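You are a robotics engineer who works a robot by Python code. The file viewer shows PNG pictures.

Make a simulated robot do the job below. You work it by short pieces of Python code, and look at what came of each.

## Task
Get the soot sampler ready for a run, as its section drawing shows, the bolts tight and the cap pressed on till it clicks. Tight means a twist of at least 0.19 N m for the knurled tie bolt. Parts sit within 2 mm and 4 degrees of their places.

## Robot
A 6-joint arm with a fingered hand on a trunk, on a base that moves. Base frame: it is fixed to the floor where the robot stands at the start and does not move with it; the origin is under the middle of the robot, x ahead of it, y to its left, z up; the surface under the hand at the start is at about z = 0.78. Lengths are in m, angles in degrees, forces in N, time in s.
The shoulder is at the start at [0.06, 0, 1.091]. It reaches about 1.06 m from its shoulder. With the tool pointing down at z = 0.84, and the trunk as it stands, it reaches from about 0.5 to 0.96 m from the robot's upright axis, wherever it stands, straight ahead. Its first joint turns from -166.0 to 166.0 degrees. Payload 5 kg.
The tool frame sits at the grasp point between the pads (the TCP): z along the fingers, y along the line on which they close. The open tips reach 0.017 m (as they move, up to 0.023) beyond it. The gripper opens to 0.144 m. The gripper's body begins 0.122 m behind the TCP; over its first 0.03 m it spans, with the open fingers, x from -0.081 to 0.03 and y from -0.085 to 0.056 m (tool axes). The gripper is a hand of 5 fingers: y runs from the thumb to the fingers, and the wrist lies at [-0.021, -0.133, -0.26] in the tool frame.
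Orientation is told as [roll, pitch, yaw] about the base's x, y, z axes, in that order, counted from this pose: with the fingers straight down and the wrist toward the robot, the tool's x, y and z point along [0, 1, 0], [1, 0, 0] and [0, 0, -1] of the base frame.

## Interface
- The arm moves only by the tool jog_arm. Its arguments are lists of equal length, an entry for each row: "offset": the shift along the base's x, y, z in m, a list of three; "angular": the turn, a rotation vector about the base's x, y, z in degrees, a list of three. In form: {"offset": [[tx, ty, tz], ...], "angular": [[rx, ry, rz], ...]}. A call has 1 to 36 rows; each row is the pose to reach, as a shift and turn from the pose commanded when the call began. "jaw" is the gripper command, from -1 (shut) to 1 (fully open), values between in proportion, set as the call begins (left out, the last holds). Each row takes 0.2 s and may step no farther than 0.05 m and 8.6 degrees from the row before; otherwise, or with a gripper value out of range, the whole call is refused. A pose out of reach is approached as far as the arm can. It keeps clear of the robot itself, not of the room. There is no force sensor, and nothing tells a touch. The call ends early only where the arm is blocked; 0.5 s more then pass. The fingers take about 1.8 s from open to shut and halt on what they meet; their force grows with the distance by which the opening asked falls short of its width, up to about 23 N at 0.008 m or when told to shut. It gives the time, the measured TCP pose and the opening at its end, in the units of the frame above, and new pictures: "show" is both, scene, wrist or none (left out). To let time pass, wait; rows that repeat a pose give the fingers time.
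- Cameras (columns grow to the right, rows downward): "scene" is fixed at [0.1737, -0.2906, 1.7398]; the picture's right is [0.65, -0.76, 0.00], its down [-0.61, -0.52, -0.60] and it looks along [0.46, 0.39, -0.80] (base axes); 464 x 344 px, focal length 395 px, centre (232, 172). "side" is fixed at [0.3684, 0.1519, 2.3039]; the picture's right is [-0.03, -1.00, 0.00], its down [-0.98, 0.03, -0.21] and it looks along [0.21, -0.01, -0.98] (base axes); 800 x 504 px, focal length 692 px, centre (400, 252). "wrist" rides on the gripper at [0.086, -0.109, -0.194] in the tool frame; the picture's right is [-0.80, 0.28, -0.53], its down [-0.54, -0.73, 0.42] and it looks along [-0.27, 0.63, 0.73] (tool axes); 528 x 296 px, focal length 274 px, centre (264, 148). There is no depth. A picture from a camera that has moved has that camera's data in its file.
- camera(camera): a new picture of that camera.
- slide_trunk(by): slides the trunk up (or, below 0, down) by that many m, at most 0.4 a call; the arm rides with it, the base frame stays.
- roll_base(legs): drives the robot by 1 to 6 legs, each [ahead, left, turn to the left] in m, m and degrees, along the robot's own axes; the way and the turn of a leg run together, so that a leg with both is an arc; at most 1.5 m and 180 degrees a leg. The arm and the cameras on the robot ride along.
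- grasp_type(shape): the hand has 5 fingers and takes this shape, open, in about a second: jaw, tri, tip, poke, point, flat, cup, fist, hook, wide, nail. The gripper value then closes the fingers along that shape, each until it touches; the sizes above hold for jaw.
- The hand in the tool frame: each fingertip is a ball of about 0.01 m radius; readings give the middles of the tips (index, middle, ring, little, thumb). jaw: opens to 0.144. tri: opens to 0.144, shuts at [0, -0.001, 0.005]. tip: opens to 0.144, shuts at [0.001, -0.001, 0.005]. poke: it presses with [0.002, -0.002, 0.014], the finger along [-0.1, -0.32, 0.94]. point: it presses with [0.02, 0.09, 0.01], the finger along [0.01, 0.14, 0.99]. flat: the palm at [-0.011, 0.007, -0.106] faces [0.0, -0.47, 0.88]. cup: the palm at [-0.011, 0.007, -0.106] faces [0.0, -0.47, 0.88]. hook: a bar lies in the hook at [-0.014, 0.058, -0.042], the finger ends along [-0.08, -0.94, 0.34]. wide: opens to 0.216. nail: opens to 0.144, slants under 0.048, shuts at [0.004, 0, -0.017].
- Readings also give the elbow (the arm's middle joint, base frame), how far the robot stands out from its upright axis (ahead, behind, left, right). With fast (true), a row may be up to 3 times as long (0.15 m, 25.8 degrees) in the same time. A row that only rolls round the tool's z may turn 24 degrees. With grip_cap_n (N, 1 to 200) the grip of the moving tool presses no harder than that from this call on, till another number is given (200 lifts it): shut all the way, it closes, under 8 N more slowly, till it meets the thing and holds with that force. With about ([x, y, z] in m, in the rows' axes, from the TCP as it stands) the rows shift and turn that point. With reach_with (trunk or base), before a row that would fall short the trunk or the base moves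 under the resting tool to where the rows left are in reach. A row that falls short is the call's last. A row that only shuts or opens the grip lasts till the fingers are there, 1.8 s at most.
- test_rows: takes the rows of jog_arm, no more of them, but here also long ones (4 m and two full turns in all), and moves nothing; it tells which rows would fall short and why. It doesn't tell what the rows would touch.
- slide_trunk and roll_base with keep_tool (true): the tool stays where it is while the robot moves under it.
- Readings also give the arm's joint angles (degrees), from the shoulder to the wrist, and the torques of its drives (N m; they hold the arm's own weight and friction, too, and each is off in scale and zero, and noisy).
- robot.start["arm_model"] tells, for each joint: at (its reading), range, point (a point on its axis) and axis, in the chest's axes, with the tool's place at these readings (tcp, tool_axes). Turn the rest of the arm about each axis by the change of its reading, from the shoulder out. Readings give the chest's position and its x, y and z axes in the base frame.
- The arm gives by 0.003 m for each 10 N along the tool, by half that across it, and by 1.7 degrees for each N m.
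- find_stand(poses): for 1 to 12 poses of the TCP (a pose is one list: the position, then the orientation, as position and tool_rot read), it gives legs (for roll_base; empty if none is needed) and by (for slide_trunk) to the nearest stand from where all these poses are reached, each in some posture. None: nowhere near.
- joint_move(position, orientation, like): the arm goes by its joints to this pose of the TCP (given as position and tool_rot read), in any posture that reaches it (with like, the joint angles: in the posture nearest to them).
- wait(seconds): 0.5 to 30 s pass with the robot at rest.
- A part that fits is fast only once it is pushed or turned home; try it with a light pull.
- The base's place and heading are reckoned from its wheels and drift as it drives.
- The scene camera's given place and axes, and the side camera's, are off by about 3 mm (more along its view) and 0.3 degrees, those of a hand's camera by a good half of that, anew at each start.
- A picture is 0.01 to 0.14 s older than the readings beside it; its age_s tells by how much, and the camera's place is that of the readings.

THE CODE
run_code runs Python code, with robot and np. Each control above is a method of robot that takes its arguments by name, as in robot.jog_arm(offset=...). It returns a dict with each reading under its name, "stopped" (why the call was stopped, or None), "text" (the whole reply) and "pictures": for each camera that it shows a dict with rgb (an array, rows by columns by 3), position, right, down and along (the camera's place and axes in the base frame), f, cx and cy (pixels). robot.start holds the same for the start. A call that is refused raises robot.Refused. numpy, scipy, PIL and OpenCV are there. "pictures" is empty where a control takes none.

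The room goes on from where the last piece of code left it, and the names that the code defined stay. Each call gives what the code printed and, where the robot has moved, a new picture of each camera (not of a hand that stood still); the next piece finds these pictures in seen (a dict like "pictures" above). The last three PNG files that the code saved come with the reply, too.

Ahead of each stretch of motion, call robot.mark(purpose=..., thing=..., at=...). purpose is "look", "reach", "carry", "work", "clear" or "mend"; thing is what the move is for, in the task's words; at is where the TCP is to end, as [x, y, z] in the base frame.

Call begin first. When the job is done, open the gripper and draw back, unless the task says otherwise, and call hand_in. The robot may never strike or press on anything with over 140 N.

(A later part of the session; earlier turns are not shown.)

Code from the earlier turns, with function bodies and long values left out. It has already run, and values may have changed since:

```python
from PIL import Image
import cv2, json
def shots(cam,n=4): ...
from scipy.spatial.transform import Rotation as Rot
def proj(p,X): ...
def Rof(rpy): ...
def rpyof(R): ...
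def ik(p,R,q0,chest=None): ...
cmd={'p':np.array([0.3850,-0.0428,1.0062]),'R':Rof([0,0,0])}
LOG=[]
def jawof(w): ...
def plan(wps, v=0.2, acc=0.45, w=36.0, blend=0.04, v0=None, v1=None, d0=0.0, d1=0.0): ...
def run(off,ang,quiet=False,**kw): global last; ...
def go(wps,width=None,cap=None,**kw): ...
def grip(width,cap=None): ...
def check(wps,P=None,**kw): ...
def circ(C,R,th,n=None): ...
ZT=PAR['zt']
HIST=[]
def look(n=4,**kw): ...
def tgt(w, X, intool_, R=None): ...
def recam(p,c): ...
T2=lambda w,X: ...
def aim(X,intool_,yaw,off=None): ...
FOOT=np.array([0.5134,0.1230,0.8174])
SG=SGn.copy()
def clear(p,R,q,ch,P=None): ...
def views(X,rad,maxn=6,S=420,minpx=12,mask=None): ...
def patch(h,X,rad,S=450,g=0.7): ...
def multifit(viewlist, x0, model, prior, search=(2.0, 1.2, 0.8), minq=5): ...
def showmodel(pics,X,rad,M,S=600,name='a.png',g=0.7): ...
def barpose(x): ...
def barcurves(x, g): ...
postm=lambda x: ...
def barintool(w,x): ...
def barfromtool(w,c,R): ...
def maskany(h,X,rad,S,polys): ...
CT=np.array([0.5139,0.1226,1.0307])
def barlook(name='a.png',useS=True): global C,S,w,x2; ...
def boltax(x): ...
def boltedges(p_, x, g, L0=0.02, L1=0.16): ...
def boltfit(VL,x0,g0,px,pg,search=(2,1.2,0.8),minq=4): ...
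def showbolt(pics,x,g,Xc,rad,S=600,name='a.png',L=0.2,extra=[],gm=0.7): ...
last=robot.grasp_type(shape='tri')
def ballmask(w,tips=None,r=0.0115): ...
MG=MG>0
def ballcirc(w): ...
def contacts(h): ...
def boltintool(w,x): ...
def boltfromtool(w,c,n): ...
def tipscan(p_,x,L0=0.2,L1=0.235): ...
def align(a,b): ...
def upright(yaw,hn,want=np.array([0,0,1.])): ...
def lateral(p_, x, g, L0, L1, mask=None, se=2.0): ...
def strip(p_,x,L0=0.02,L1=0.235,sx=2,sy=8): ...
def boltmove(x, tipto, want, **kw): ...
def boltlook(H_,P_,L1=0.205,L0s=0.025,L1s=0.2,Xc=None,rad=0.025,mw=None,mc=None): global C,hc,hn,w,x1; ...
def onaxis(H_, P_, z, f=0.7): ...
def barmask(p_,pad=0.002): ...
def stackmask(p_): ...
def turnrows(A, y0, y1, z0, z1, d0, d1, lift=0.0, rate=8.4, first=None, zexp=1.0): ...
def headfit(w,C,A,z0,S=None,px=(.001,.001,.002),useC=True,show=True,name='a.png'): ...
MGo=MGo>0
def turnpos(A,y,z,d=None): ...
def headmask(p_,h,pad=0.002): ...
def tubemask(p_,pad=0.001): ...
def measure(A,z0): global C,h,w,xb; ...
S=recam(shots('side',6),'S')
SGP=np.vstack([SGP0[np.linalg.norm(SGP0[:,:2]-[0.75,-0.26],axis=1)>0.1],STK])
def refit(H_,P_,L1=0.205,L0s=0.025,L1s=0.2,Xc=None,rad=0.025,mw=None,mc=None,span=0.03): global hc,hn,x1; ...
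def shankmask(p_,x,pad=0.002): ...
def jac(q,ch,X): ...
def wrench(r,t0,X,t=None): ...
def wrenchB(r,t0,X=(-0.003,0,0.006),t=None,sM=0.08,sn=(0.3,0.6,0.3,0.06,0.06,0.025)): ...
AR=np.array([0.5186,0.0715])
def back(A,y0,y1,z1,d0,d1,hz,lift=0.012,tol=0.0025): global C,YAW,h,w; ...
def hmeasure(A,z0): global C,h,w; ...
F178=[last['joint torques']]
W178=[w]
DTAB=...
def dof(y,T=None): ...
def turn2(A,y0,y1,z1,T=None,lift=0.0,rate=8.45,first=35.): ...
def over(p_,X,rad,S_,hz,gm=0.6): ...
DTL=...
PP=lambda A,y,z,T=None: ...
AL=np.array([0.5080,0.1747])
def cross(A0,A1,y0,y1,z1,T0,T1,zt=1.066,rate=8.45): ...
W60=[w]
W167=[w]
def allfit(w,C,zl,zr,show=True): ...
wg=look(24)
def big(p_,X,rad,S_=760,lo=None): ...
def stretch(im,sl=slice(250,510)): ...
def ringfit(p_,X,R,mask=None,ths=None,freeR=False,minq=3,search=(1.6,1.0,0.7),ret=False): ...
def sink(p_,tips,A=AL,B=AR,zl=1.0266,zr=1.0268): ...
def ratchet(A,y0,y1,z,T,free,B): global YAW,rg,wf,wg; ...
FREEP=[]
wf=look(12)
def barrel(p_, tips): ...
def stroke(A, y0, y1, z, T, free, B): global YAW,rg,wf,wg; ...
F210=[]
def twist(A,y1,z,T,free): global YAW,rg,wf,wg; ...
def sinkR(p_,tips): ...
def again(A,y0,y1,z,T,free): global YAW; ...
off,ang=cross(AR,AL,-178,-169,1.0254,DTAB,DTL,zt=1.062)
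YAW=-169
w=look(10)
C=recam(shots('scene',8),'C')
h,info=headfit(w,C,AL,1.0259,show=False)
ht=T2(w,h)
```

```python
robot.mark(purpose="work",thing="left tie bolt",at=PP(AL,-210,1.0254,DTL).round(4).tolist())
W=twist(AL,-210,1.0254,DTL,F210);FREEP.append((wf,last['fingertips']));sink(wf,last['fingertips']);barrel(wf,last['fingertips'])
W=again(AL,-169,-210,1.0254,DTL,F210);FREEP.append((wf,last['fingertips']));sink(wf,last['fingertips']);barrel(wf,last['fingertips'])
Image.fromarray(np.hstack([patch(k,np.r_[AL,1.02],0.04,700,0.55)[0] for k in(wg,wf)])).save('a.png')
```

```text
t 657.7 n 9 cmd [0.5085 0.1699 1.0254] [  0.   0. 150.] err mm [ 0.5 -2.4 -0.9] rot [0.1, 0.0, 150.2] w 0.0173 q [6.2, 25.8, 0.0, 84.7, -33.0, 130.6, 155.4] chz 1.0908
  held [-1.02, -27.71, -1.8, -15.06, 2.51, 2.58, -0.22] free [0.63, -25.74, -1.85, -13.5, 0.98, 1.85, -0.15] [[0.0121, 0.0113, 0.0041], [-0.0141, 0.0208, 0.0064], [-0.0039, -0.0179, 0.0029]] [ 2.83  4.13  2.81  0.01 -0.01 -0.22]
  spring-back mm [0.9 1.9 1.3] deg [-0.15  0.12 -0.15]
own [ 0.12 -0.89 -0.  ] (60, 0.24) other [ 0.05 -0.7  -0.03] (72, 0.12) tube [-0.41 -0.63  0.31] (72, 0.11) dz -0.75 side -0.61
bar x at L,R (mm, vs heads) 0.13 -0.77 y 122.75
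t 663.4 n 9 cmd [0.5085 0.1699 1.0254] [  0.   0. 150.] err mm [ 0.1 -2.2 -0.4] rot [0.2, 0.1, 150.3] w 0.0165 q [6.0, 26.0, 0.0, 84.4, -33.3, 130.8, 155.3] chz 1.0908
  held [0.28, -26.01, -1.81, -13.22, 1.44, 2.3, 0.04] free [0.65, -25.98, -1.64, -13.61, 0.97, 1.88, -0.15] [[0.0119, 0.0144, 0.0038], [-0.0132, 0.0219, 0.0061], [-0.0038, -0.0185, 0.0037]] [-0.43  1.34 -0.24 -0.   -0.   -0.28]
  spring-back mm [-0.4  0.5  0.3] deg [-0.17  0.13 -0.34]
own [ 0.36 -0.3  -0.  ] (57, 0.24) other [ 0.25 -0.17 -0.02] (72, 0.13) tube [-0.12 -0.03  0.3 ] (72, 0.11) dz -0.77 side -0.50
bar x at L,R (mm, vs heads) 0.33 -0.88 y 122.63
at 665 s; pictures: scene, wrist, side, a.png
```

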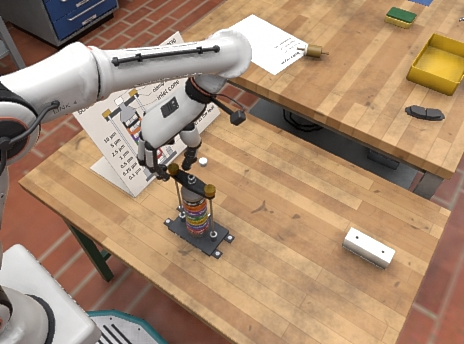

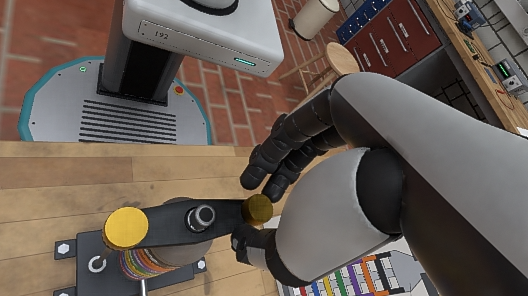

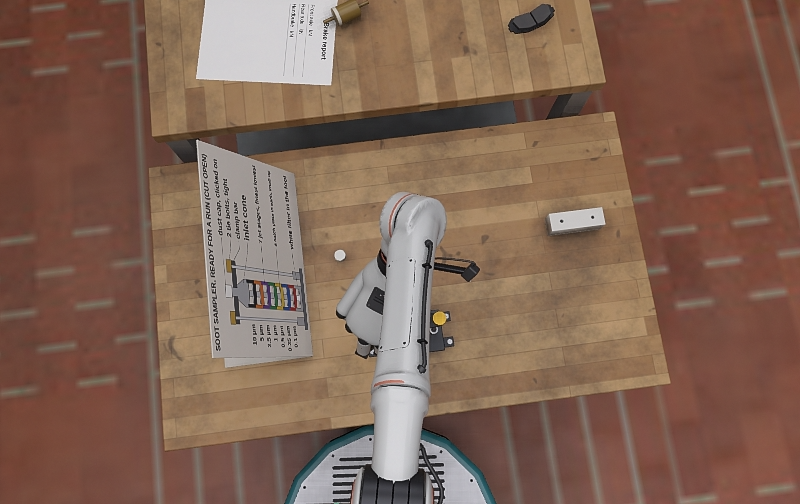

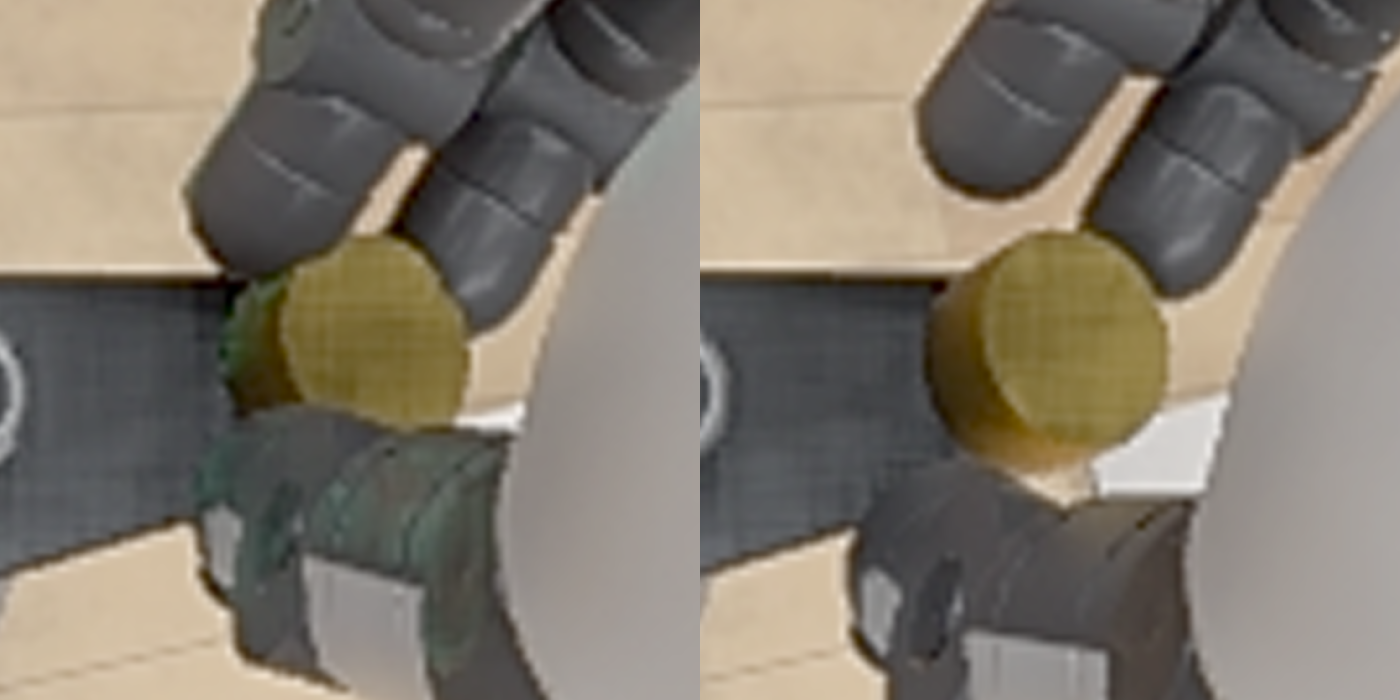

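```python
XC0=np.array([0.691,0.274,0.792])
V=views(XC0,0.02);print([(round(d,2),i,u.round()) for d,i,u,r in V[:16]])
o=[patch(HIST[i],XC0,0.025,400,1.0)[0] for d,i,u,r in V[:6]]+[patch(C,XC0,0.025,400,1.0)[0],patch(S,XC0,0.025,400,1.0)[0]]
Image.fromarray(np.vstack([np.hstack(o[:4]),np.hstack(o[4:])])).save('a.png')
k=W60[0];Image.fromarray(k['rgb'][0:90,200:340]).resize((1260,810),Image.LANCZOS).save('b.png')
```

```text
[(np.float64(0.18), 40, array([150., 204.])), (np.float64(0.18), 39, array([151., 203.])), (np.float64(0.19), 38, array([144., 212.])), (np.float64(0.2), 17, array([11., 21.])), (np.float64(0.22), 15, array([12., 39.])), (np.float64(0.22), 31, array([16., 44.])), (np.float64(0.23), 24, array([19., 48.])), (np.float64(0.23), 18, array([15., 53.])), (np.float64(0.23), 30, array([19., 58.])), (np.float64(0.24), 23, array([21., 57.])), (np.float64(0.24), 42, array([20., 60.])), (np.float64(0.24), 36, array([21., 65.])), (np.float64(0.25), 32, array([21., 71.])), (np.float64(0.25), 49, array([21., 74.])), (np.float64(0.25), 35, array([23., 74.])), (np.float64(0.25), 48, array([25., 75.]))]
at 665 s; pictures: a.png, b.png
```

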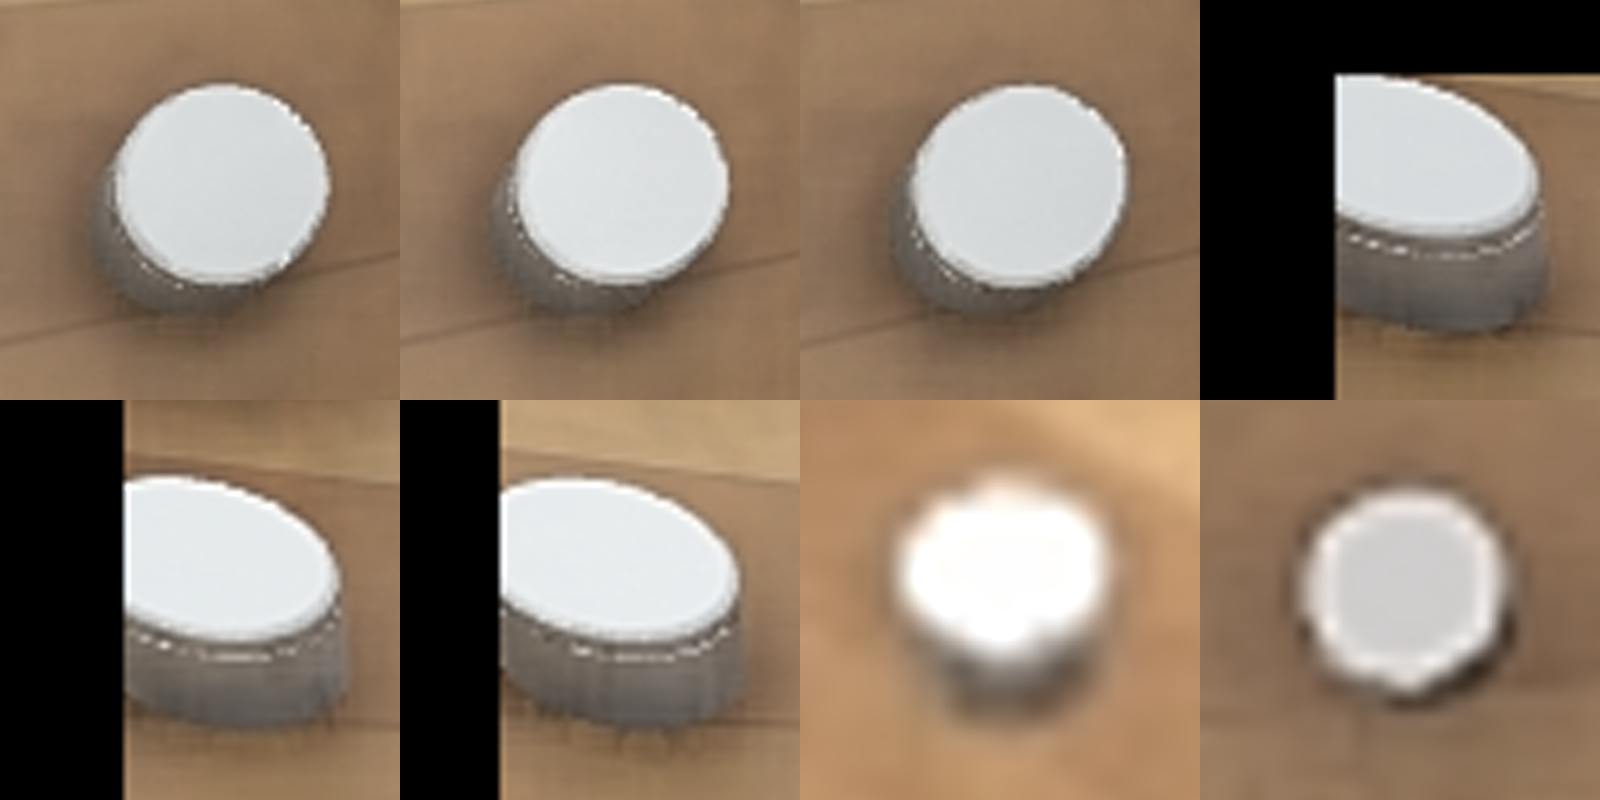

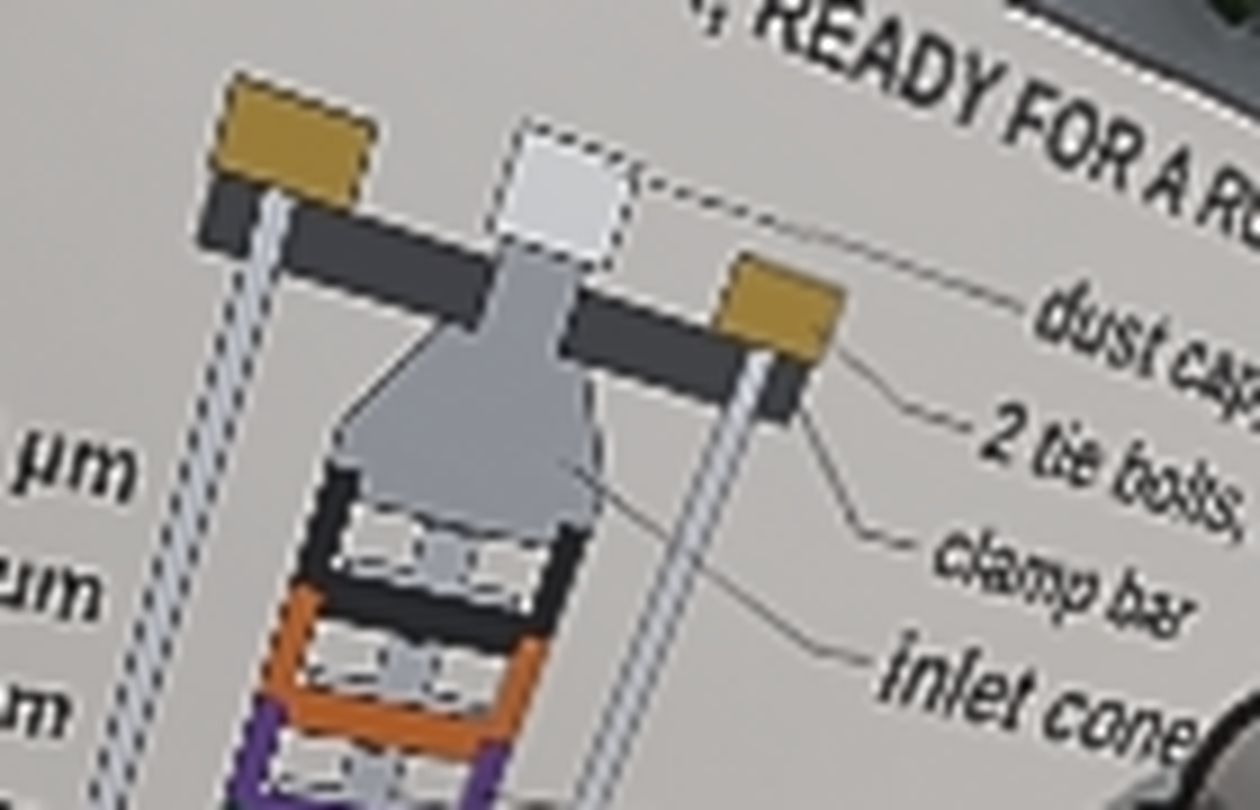

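```python
capm=lambda x:[(np.r_[x[:2],x[2]-0.0004],x[3],None),(np.r_[x[:2],ZT],x[4],None)]
ids=[40,38,15,31,42,49]+[i for d,i,u,r in V if i>150][:5];print(ids)
S=recam(shots('side',8),'S');C=recam(shots('scene',8),'C')
VLc=[(HIST[i],[(0,180,85),(1,0,60)],None,1.) for i in ids]+[(S,[(0,0,180)],None,0.7),(C,[(0,180,85)],None,0.5)]
xc,info,sd_=multifit(VLc,[0.691,0.274,0.8005,0.0128,0.0128],capm,[.003,.003,.003,.001,.001],search=(3,1.6,1.0),minq=3);print(xc,sd_,info,xc[2]-ZT)
showmodel([HIST[40],HIST[42],HIST[ids[-1]],S],XC0,0.025,capm(xc),400,'a.png',1.0)
# the drawing, unwarped
print(SG)
for p,R,r in LOG:
    if 295<r['clock']<320: print(r['clock'],p.round(4),np.round(rpyof(R),1),r['shape'],r['grip_width'],r['fingertips'][0],r['fingertips'][4])
```

```text
[40, 38, 15, 31, 42, 49, 169, 168, 167, 166, 191]
[0.6911 0.2726 0.8    0.0122 0.0125] [0.0001 0.     0.0001 0.0001 0.0001] [(0, 34, -0.01, 0.12), (1, 13, -0.36, 0.49), (0, 34, 0.12, 0.18), (1, 14, 0.13, 0.33), (0, 23, -0.0, 0.12), (1, 20, -0.16, 0.53), (0, 25, 0.01, 0.12), (1, 20, 0.09, 0.4), (0, 32, 0.0, 0.12), (1, 23, 0.23, 0.36), (0, 34, 0.0, 0.1), (1, 20, 0.08, 0.57), (0, 34, -0.13, 0.13), (1, 22, -0.15, 0.24), (0, 34, -0.0, 0.12), (1, 22, 0.01, 0.06), (0, 34, -0.0, 0.12), (1, 24, 0.01, 0.23), (0, 34, -0.13, 0.13), (1, 24, 0.14, 0.14), (0, 18, -0.5, 0.75), (1, 19, 0.04, 0.16), (0, 72, -0.0, 0.12), (0, 34, -0.13, 0.13)] 0.017785015046685282
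[[0.4715 0.3363 0.7876]
 [0.8894 0.3781 0.7849]
 [0.8727 0.5263 1.0467]
 [0.4562 0.4852 1.0449]]
296.2 [ 0.5281 -0.1672  0.8745] [  0.   0. -68.] tip 0.0361 [0.001, 0.0285, 0.0043] [0.0003, -0.0297, 0.0044]
298.0 [ 0.5299 -0.1667  0.8411] [  0.   0. -68.] tip 0.0361 [0.001, 0.0285, 0.0043] [0.0003, -0.0297, 0.0044]
299.9 [ 0.5299 -0.1667  0.8411] [  0.   0. -68.] tip 0.0125 [0.0019, 0.017, 0.006] [-0.0004, -0.0145, 0.0036]
303.6 [0.5143 0.1238 1.0384] [  0.   0. -40.] tip 0.0124 [0.0019, 0.017, 0.006] [-0.0004, -0.0145, 0.0036]
306.0 [0.513  0.1232 1.025 ] [  0.   0. -40.] tip 0.0117 [0.0019, 0.017, 0.006] [0.0009, -0.0138, 0.0041]
308.1 [0.513  0.1232 1.025 ] [  0.   0. -40.] tip 0.0312 [0.0001, 0.0264, 0.0063] [-0.0005, -0.0272, 0.0047]
309.2 [0.513  0.1232 1.063 ] [  0.   0. -40.] tip 0.0312 [0.0001, 0.0264, 0.0063] [-0.0005, -0.0272, 0.0047]
314.2 [ 0.7768 -0.0458  0.8085] [ 0.   0.  -1.9] nail 0.0431 [0.0013, 0.0326, -0.0159] [0.0032, -0.0333, -0.0171]
315.9 [ 0.7765 -0.0468  0.7754] [ 0.   0.  -1.9] nail 0.0431 [0.0013, 0.0326, -0.0159] [0.0032, -0.0333, -0.0171]
317.4 [ 0.7765 -0.0468  0.7754] [ 0.   0.  -1.9] nail 0.0288 [0.0027, 0.0226, -0.0176] [0.002, -0.0274, -0.0181]
318.8 [ 0.7765 -0.0468  0.8154] [ 0.   0.  -1.9] nail 0.0272 [0.0026, 0.0231, -0.0163] [0.002, -0.0274, -0.0181]
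at 665 s; pictures: a.png
```

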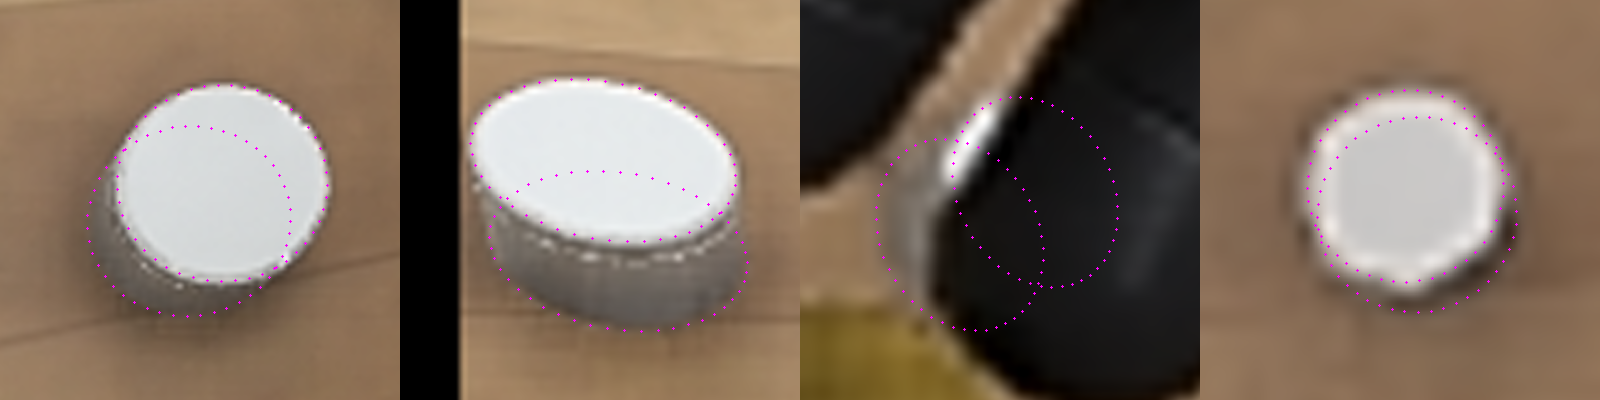

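```python
ex=SG[1]-SG[0];ey=SG[3]-SG[0]
def unwarp(p_,u0,u1,v0,v1,N=700):
    Lx,Ly=np.linalg.norm(ex)*(u1-u0),np.linalg.norm(ey)*(v1-v0);nx=N;ny=int(N*Ly/Lx)
    U,V_=np.meshgrid(np.linspace(u0,u1,nx),np.linspace(v1,v0,ny));X=SG[0]+U[...,None]*ex+V_[...,None]*ey
    uv=proj(p_,X.reshape(-1,3)).reshape(ny,nx,2).astype(np.float32)-0.5
    return cv2.remap(p_['rgb'],uv[...,0],uv[...,1],cv2.INTER_CUBIC)
Xd=SG[0]+0.3*ex+0.76*ey
cand=[(d,i) for d,i,u,r in views(Xd,0.05)];print([(round(d,2),i) for d,i in cand[:14]])
o=[unwarp(HIST[i],0.14,0.46,0.62,0.88,750) for d,i in cand[:4]]
Image.fromarray(np.vstack([np.hstack(o[:2]),np.hstack(o[2:])])).save('a.png')
```

```text
[(np.float64(0.37), 142), (np.float64(0.43), 191), (np.float64(0.43), 141), (np.float64(0.43), 157), (np.float64(0.43), 145), (np.float64(0.43), 151), (np.float64(0.43), 154), (np.float64(0.43), 146), (np.float64(0.44), 140), (np.float64(0.44), 139), (np.float64(0.53), 179), (np.float64(0.53), 173), (np.float64(0.53), 170), (np.float64(0.53), 185)]
at 665 s; pictures: a.png
```

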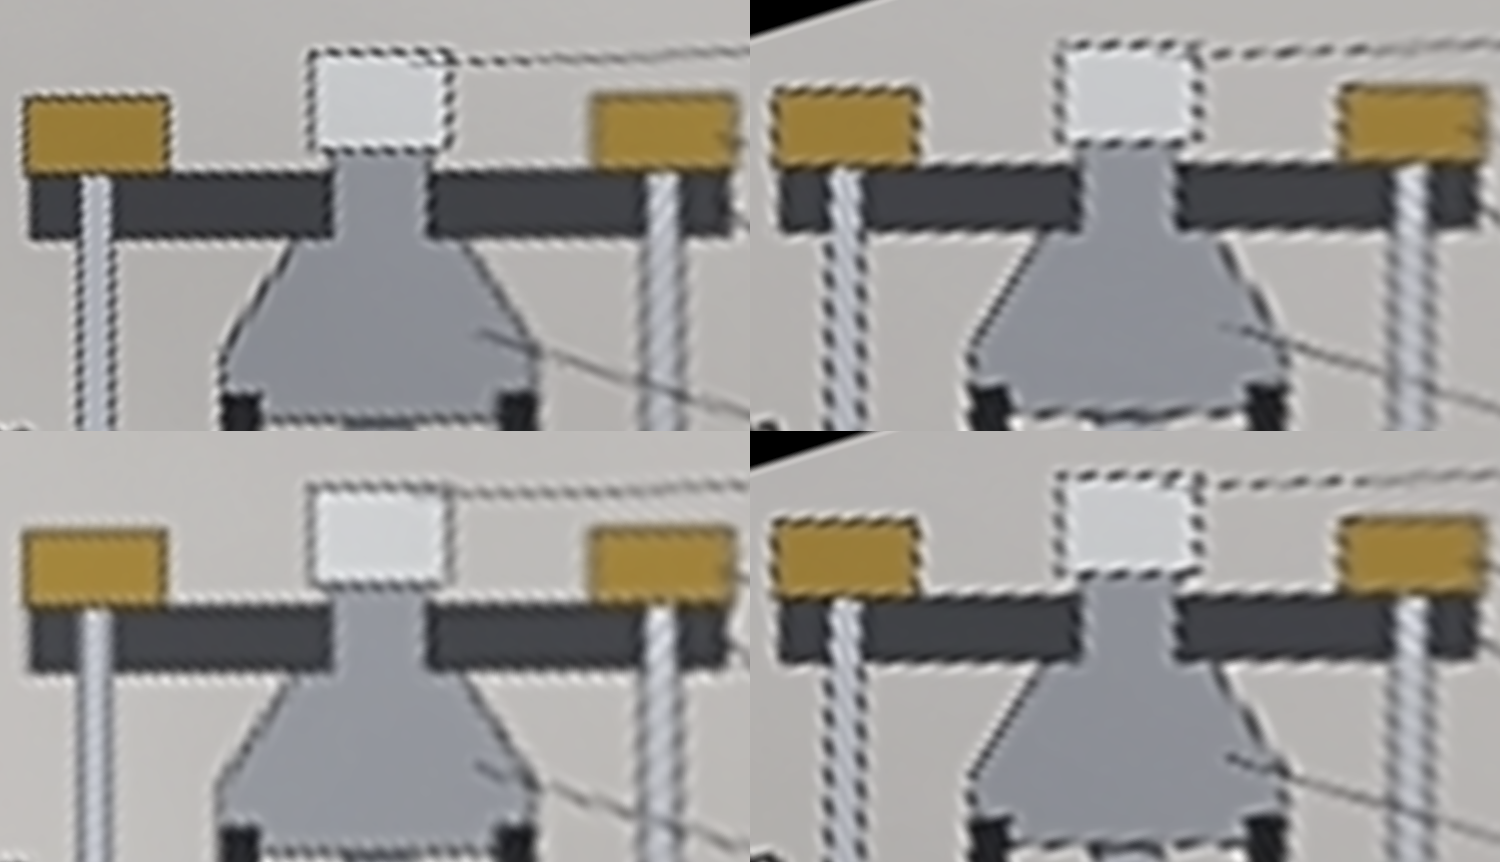

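```python
XCAP=np.array([0.6911,0.2726,0.8000])
SGP=np.vstack([SGP]+[np.array([[a[0],a[1],z] for z in np.arange(0.82,1.03,0.01)]) for a in(AL,AR)]+[circ(np.r_[a,1.0264],0.0125,np.linspace(0,6.28,12),None) for a in(AL,AR)])
ch=np.array(last['chest position'])
for y in(-30,-20,-10,0,10):
    q=np.array([0,20,0,100,0,50,0.]);R=Rof([0,0,y]);p=np.r_[XCAP[:2],0.802]
    for _ in range(3): q,e=ik(p,R,q,ch)
    print(y,q.round(),round(e,5),clear(p,R,q,ch,SGP))
for p,R,r in LOG:
    if p[0]>0.62 and p[1]>0.15 and p[2]<0.86: print(r['clock'],p.round(4),np.round(rpyof(R),1),r['shape'],r['joint angles'])
for i in(38,39,40): print(HIST[i]['tp'],HIST[i]['cmd'][0],np.round(rpyof(HIST[i]['cmd'][1])))
```

```text
-30 [-15.  36.   0. 104. -75.  32.  95.] 0.0 [0.09  0.034 0.027]
-20 [-13.  35.   0. 107. -79.  23.  93.] 0.0 [0.069 0.041 0.036]
-10 [-10.  34.   0. 108. -82.  14.  91.] 0.0 [0.049 0.052 0.046]
0 [ -8.  34.   0. 108. -80.   5.  83.] 0.0 [0.031 0.066 0.057]
10 [ -5.  34.   0. 108.  69.   4. -75.] 0.0 [0.019 0.082 0.06 ]
12.1 [0.874 0.285 0.835] [ 0.  0. -5.] tip [-7.7, 55.8, 0.0, 62.6, -25.5, 30.6, 18.5]
13.4 [0.8759 0.2832 0.8011] [ 0.  0. -5.] tip [-7.5, 59.1, 0.0, 61.6, -26.0, 28.0, 20.3]
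14.9 [0.8402 0.2463 0.8325] [ 0.  0. -5.] tip [-4.7, 49.6, 0.0, 74.3, -23.3, 23.5, 18.3]
16.3 [0.8398 0.2464 0.8043] [ 0.  0. -5.] tip [-4.7, 52.1, 0.0, 74.2, -24.8, 21.0, 21.1]
17.8 [0.8398 0.2464 0.8043] [ 0.  0. -5.] tip [-4.7, 52.0, 0.0, 74.2, -24.8, 21.0, 21.1]
18.9 [0.8398 0.2464 0.8163] [ 0.  0. -5.] tip [-4.7, 50.9, 0.0, 74.5, -24.2, 22.1, 20.0]
20.0 [0.8362 0.244  0.845 ] [ 0.  0. -5.] tip [-4.5, 47.8, 0.0, 75.5, -22.8, 24.2, 17.3]
25.3 [0.8362 0.244  0.833 ] [ 0.  0. -5.] nail [-4.5, 48.7, 0.0, 75.7, -23.4, 23.0, 18.5]
27.5 [0.8371 0.2443 0.7961] [ 0.  0. 22.] nail [0.7, 55.0, 0.0, 70.1, 27.4, 27.9, -57.7]
29.1 [0.8371 0.2433 0.7815] [ 0.  0. 22.] nail [0.8, 56.4, 0.0, 69.8, 29.3, 26.8, -59.1]
29.8 [0.8371 0.2433 0.7795] [ 0.  0. 22.] nail [0.8, 56.6, 0.0, 69.8, 29.7, 26.6, -59.4]
31.2 [0.8371 0.2433 0.7775] [ 0.  0. 22.] nail [0.8, 56.8, 0.0, 69.8, 30.0, 26.4, -59.7]
32.1 [0.8371 0.2433 0.7775] [ 0.  0. 22.] nail [0.8, 56.8, 0.0, 69.8, 29.9, 26.5, -59.7]
33.6 [0.8371 0.2433 0.8075] [ 0.  0. 22.] nail [0.7, 53.8, 0.0, 70.5, 26.3, 28.5, -56.9]
44.7 [0.7657 0.282  0.8443] [  0.   0. -20.] nail [-12.1, 39.6, 0.0, 90.3, -55.4, 29.8, 64.0]
47.3 [0.767  0.2822 0.8047] [  0.   0. -20.] tip [-12.0, 43.6, 0.0, 89.9, -61.0, 27.0, 71.6]
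48.8 [0.767  0.2822 0.8047] [  0.   0. -20.] tip [-12.0, 43.6, 0.0, 89.9, -61.0, 27.0, 71.6]
86.2 [0.6838 0.1858 0.8008] [  0.   0. -35.] nail [-7.0, 34.4, 0.0, 107.6, -78.3, 29.4, 97.3]
87.9 [0.6837 0.1853 0.7788] [  0.   0. -35.] nail [-7.0, 37.0, 0.0, 107.3, -83.0, 28.6, 102.9]
89.0 [0.6837 0.1853 0.7788] [  0.   0. -35.] nail [-6.9, 37.0, 0.0, 107.3, -82.9, 28.6, 102.8]
258.8 [0.8304 0.1573 0.8366] [  0.   0. -18.] tip [0.5, 47.4, 0.0, 77.6, -35.7, 25.2, 35.4]
259.9 [0.8303 0.1578 0.803 ] [  0.   0. -18.] tip [0.5, 50.6, 0.0, 77.3, -38.9, 22.4, 40.4]
262.2 [0.8303 0.1578 0.803 ] [  0.   0. -18.] tip [0.4, 50.5, 0.0, 77.5, -39.2, 22.3, 40.8]
277.3 [0.7148 0.6194 0.8008] [  0.   0. -14.] nail [-40.1, 58.4, 0.0, 63.2, -58.4, 51.4, 69.9]
279.0 [0.7142 0.6206 0.7781] [  0.   0. -14.] nail [-40.3, 60.7, 0.0, 62.2, -59.1, 50.3, 71.7]
279.9 [0.7142 0.6206 0.7781] [  0.   0. -14.] nail [-40.3, 60.7, 0.0, 62.2, -59.1, 50.3, 71.7]
281.1 [0.7142 0.6206 0.8081] [  0.   0. -14.] nail [-40.3, 57.8, 0.0, 63.1, -58.2, 52.0, 69.2]
[0.6834 0.1845 0.8018] [0.6838 0.1858 0.8008] [  0.   0. -35.]
[0.6831 0.1844 0.7803] [0.6837 0.1853 0.7788] [  0.   0. -35.]
[0.6832 0.1841 0.7803] [0.6837 0.1853 0.7788] [  0.   0. -35.]
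at 665 s; pictures: none, as the robot has not moved
```

```python
GC=np.array([-0.0005,-0.0005,0.003]);p0=cmd['p'].copy()
PC=aim(XCAP,GC,-22,np.array([-0.0003,-0.0011,0.0012]));print(PC)
wps=[(p0+[0,0,0.05],-200),(np.array([0.58,0.20,1.10]),-130),(np.array([0.68,0.25,1.03]),-45),(PC+[0,0,0.10],-22),(PC+[0,0,0.03],-22)]
kw=dict(v=0.22,w=40.,blend=0.035,v1=0.06,d1=0.01)
check(wps,**kw);off,ang=plan(wps,**kw)
q=np.array(last['joint angles'])
for o,a in list(zip(off,ang)):
    p=cmd['p']+o;R=Rot.from_rotvec(np.radians(a)).as_matrix()@cmd['R'];q,e=ik(p,R,q,ch);print(p.round(3),round(a[2]-210),q.round(),clear(p,R,q,ch,SGP))
```

```text
[0.6921 0.274  0.8018]
rows 28 qmin [-18.  18.   0.  69. -80.  26.  65.] qmax [  6.  32.   0. 106. -35. 158. 153.] maxstep [ 2.  3.  0.  4. 10. 11. 12.] clear [0.083 0.053 0.   ]
every row is in reach
fingertips at the last pose, as now bent (base frame): [[0.721, 0.276, 0.825], [0.711, 0.253, 0.825], [0.671, 0.244, 0.914], [0.663, 0.229, 0.921], [0.668, 0.282, 0.827]]
[0.508 0.17  1.034] -208 [  6.  26.   0.  84. -35. 133. 153.] [0.101 0.175 0.   ]
[0.509 0.17  1.057] -203 [  5.  25.   0.  81. -42. 140. 145.] [0.123 0.199 0.011]
[0.513 0.172 1.076] -196 [  3.  26.   0.  78. -52. 148. 134.] [0.143 0.222 0.03 ]
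[0.521 0.175 1.08 ] -188 [  0.  27.   0.  75. -59. 152. 124.] [0.148 0.232 0.034]
[0.529 0.179 1.082] -180 [ -2.  28.   0.  73. -66. 156. 115.] [0.153 0.243 0.036]
[0.537 0.182 1.085] -172 [ -4.  29.   0.  71. -72. 158. 106.] [0.158 0.255 0.039]
[0.545 0.185 1.088] -164 [ -6.  30.   0.  70. -76. 158.  99.] [0.163 0.266 0.042]
[0.554 0.189 1.091] -156 [ -7.  30.   0.  69. -79. 157.  94.] [0.168 0.277 0.045]
[0.562 0.192 1.094] -148 [ -9.  30.   0.  69. -80. 154.  90.] [0.173 0.287 0.048]
[0.57  0.196 1.097] -140 [-11.  29.   0.  70. -80. 149.  87.] [0.178 0.295 0.051]
[0.578 0.199 1.098] -132 [-12.  29.   0.  70. -79. 144.  84.] [0.182 0.303 0.056]
[0.587 0.204 1.095] -124 [-14.  28.   0.  72. -77. 137.  84.] [0.181 0.307 0.057]
[0.597 0.208 1.088] -116 [-15.  27.   0.  74. -75. 130.  83.] [0.178 0.308 0.059]
[0.606 0.213 1.082] -108 [-16.  26.   0.  77. -73. 123.  82.] [0.174 0.29  0.066]
[0.615 0.218 1.075] -100 [-17.  25.   0.  79. -71. 115.  81.] [0.171 0.272 0.072]
[0.625 0.222 1.069] -92 [-17.  24.   0.  82. -69. 108.  80.] [0.168 0.255 0.07 ]
[0.634 0.227 1.062] -84 [-18.  22.   0.  84. -67. 100.  78.] [0.164 0.239 0.071]
[0.644 0.232 1.055] -76 [-18.  21.   0.  87. -66.  93.  76.] [0.161 0.225 0.075]
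[0.653 0.236 1.049] -68 [-18.  20.   0.  89. -64.  85.  74.] [0.159 0.213 0.079]
[0.662 0.241 1.042] -60 [-17.  19.   0.  92. -62.  78.  71.] [0.156 0.202 0.083]
[0.672 0.246 1.036] -52 [-17.  19.   0.  94. -60.  70.  68.] [0.154 0.192 0.086]
[0.68  0.252 1.019] -44 [-16.  18.   0.  96. -57.  61.  65.] [0.146 0.175 0.082]
[0.685 0.259 0.98 ] -36 [-15.  20.   0. 100. -56.  51.  65.] [0.125 0.141 0.079]
[0.689 0.267 0.937] -28 [-14.  22.   0. 103. -56.  40.  66.] [0.11  0.109 0.078]
[0.692 0.273 0.894] -23 [-13.  26.   0. 105. -59.  32.  70.] [0.099 0.085 0.075]
[0.692 0.274 0.858] -22 [-13.  29.   0. 106. -65.  28.  78.] [0.089 0.067 0.057]
[0.692 0.274 0.84 ] -22 [-13.  31.   0. 106. -69.  27.  83.] [0.085 0.057 0.048]
[0.692 0.274 0.832] -22 [-13.  32.   0. 106. -71.  26.  85.] [0.083 0.053 0.044]
at 665 s; pictures: scene, wrist, side
```

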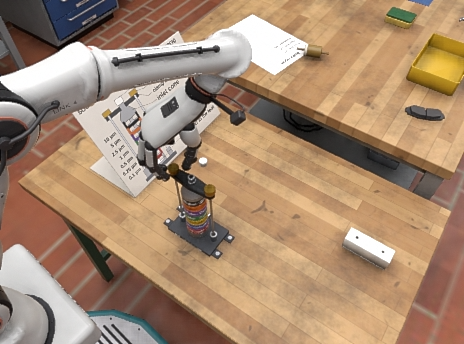

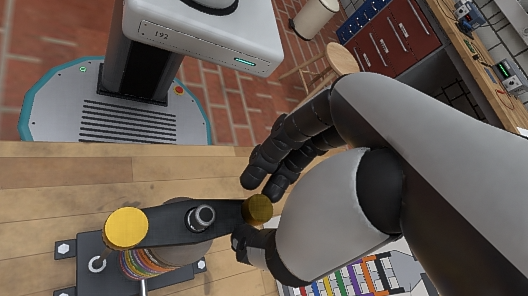

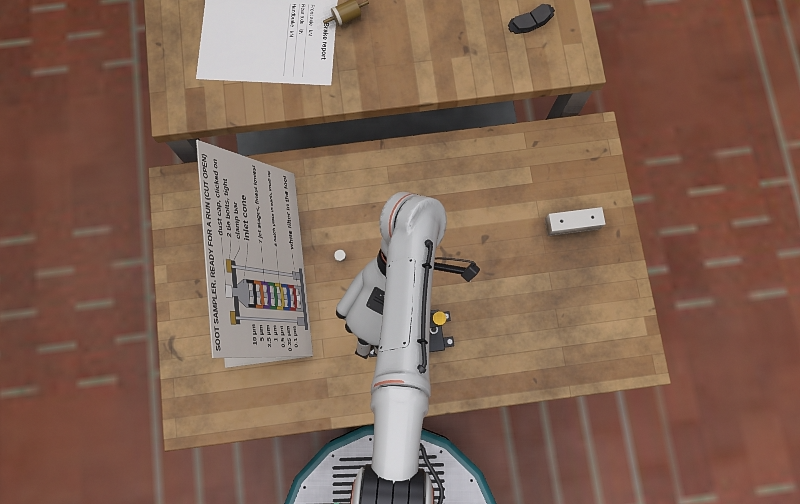

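```python
robot.mark(purpose="reach",thing="dust cap",at=PC.round(4).tolist())
go(wps,width=0.040,**kw);YAW=-22
w=look(8);C=recam(shots('scene',12),'C');S=recam(shots('side',8),'S');CF2,SF2=C,S
xc2,info,sd_=multifit([(w,[(0,0,180),(1,0,60)],MGo|ballmask(w),1.)],xc,capm,[.002,.002,.0002,.0001,.0001],search=(3,1.6,1.0),minq=3);print(xc2,info,'in tool',T2(w,xc2[:3]))
showmodel([w],XC0,0.05,capm(xc2),700,'a.png',0.8)
Image.fromarray(np.hstack([patch(C,np.r_[FOOT[:2],0.93],0.14,700,0.8)[0],patch(S,np.r_[FOOT[:2],0.95],0.09,700,0.8)[0]])).save('b.png')
```

```text
t 670.9 n 28 cmd [0.6921 0.274  0.8318] [  0.   0. -22.] err mm [ 0.1  1.  -0.3] rot [0.0, 0.0, -21.9] w 0.0382 q [-13.4, 31.7, 0.0, 106.3, -70.7, 26.4, 84.9] chz 1.0911
loc n 66 rms 0.74 dx [-0.4 -0.6  0.2] [-0.17 -0.17 -0.09] tool [0.6916 0.2729 0.8333] [ -0.27  -0.2  -21.95] -cmd [-0.4 -1.1  1.5]
[0.6911 0.2727 0.7999 0.0123 0.0125] [(0, 53, -0.1, 0.21), (1, 17, 0.2, 0.21)] in tool [-0.0003 -0.0005  0.0334]
at 671 s; pictures: scene, wrist, side, a.png, b.png
```

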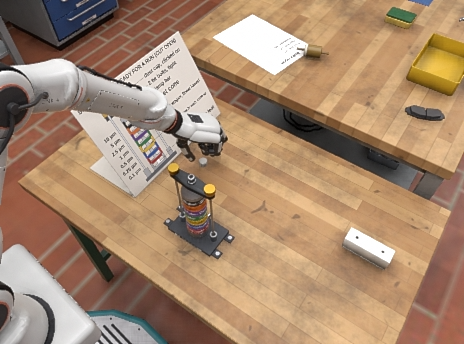

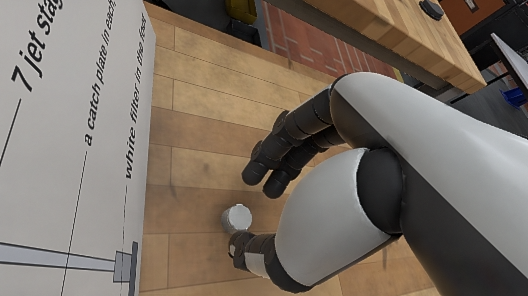

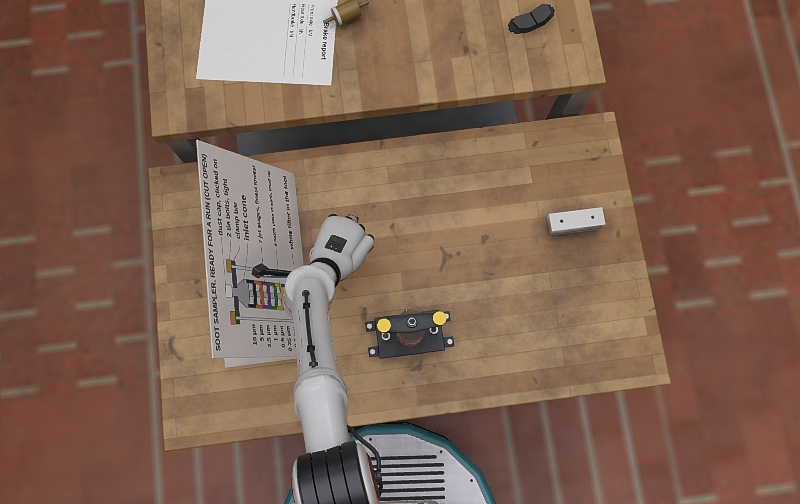

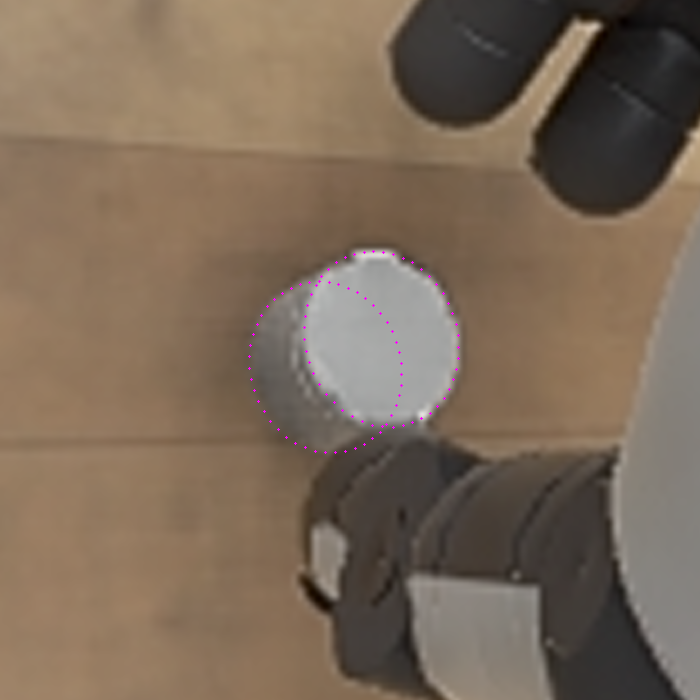

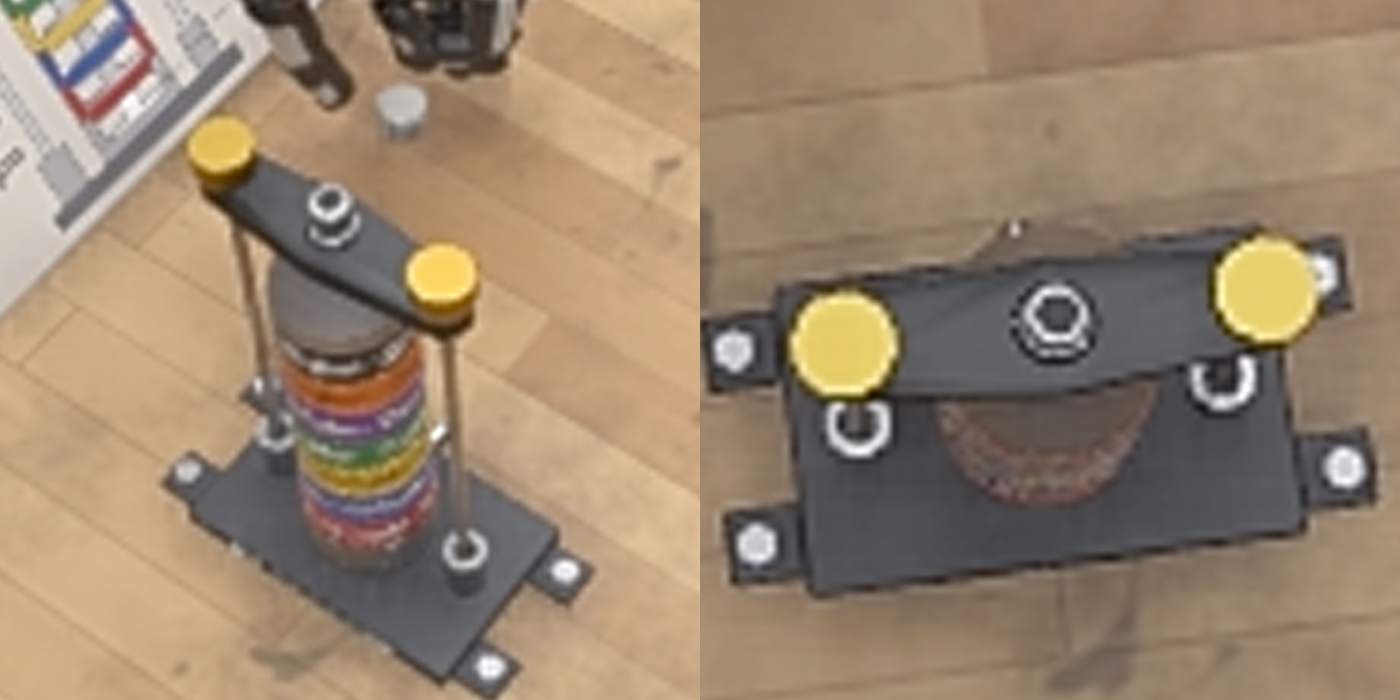

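```python
p=tgt(w,XCAP,[-0.0005,-0.0005,0.0025]);print(p)
go([(p,None)],v=0.06,v1=0.025,d1=0.002)
w=look(6);xc3,info,sd_=multifit([(w,[(0,0,180)],MGo|ballmask(w),1.)],xc,capm,[.002,.002,.0002,.0001,.0001],search=(2,1.4,1.0),minq=3);ht=T2(w,xc3[:3]);print(xc3,info,'in tool',ht)
assert np.abs(ht[:2]+0.0005).max()<0.002 and ht[2]<0.0036
grip(0.0,9);print(last['fingertips'])
w=look(8)
def capmod(x):
    n=np.array([x[3],x[4],1.]);n/=np.linalg.norm(n)
    return [(x[:3]-n*0.0004,0.0123,n),(x[:3]-n*0.0178,0.0125,n),(x[:3]-n*0.003,0.0125,n)]
def capfit(w,x0,C=None,px=(.002,.002,.001,.03,.03),name='a.png',extra=[],rad=0.04,mc=None):
    VL=[(w,[(0,0,180),(1,0,75)],MG|ballmask(w),1.)]+([] if C is None else [(C,[(0,180,85),(1,0,70)],mc,0.6)])
    x,info,sd_=multifit(VL,x0,capmod,list(px),search=(2,1.3,0.9),minq=3)
    print('cap',x[:3].round(4),'lean',np.degrees(x[3:]).round(1),'in tool',T2(w,x[:3]),[i[1:] for i in info],(sd_*1e3).round(1))
    if name: showmodel([w]+([] if C is None else [C]),x[:3]-[0,0,0.012],rad,capmod(x)[:2]+extra,800,name,0.7)
    return x
xk=capfit(w,np.r_[xc3[:3],0,0])
```

```text
[0.6921 0.274  0.801 ]
t 672.1 n 4 cmd [0.6921 0.274  0.801 ] [  0.   0. -22.] err mm [ 1.2 -0.7 -0.2] rot [0.0, 0.1, -21.9] w 0.0382 q [-13.3, 35.3, 0.0, 105.9, -77.6, 24.9, 93.0] chz 1.0911
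loc n 54 rms 0.79 dx [-1.1 -0.7 -0.1] [-0.08 -0.12  0.02] tool [0.6927 0.2716 0.8022] [ -0.31  -0.1  -21.84] -cmd [ 0.5 -2.4  1.2]
[0.6912 0.2725 0.8    0.0122 0.0125] [(0, 70, 0.02, 0.27)] in tool [ 0.0003 -0.0017  0.0022]
t 673.4 n 1 cmd [0.6921 0.274  0.801 ] [  0.   0. -22.] err mm [ 1.2 -0.6  0.3] rot [0.0, 0.0, -21.9] w 0.015 q [-13.3, 35.3, 0.0, 105.9, -77.7, 24.9, 93.1] chz 1.091
tips [0.0127, 0.0139, 0.0053] [-0.0001, -0.023, 0.0036]
[[0.0127, 0.0139, 0.0053], [-0.0125, 0.0172, 0.0055], [-0.0357, -0.0102, -0.0791], [-0.0519, -0.0126, -0.0885], [-0.0001, -0.023, 0.0036]]
loc n 60 rms 0.74 dx [-0.9 -0.4 -0.2] [-0.12 -0.14 -0.03] tool [0.6929 0.2718 0.8026] [ -0.32  -0.18 -21.92] -cmd [ 0.7 -2.2  1.6]
cap [0.6892 0.2728 0.7995] lean [-0.6  1.5] in tool [-0.0004 -0.0038  0.0031] [(20, 0.01, 0.13), (14, -0.01, 0.09)] [ 0.4  0.5  0.8 18.  10.2]
at 673 s; pictures: scene, wrist, side, a.png
```

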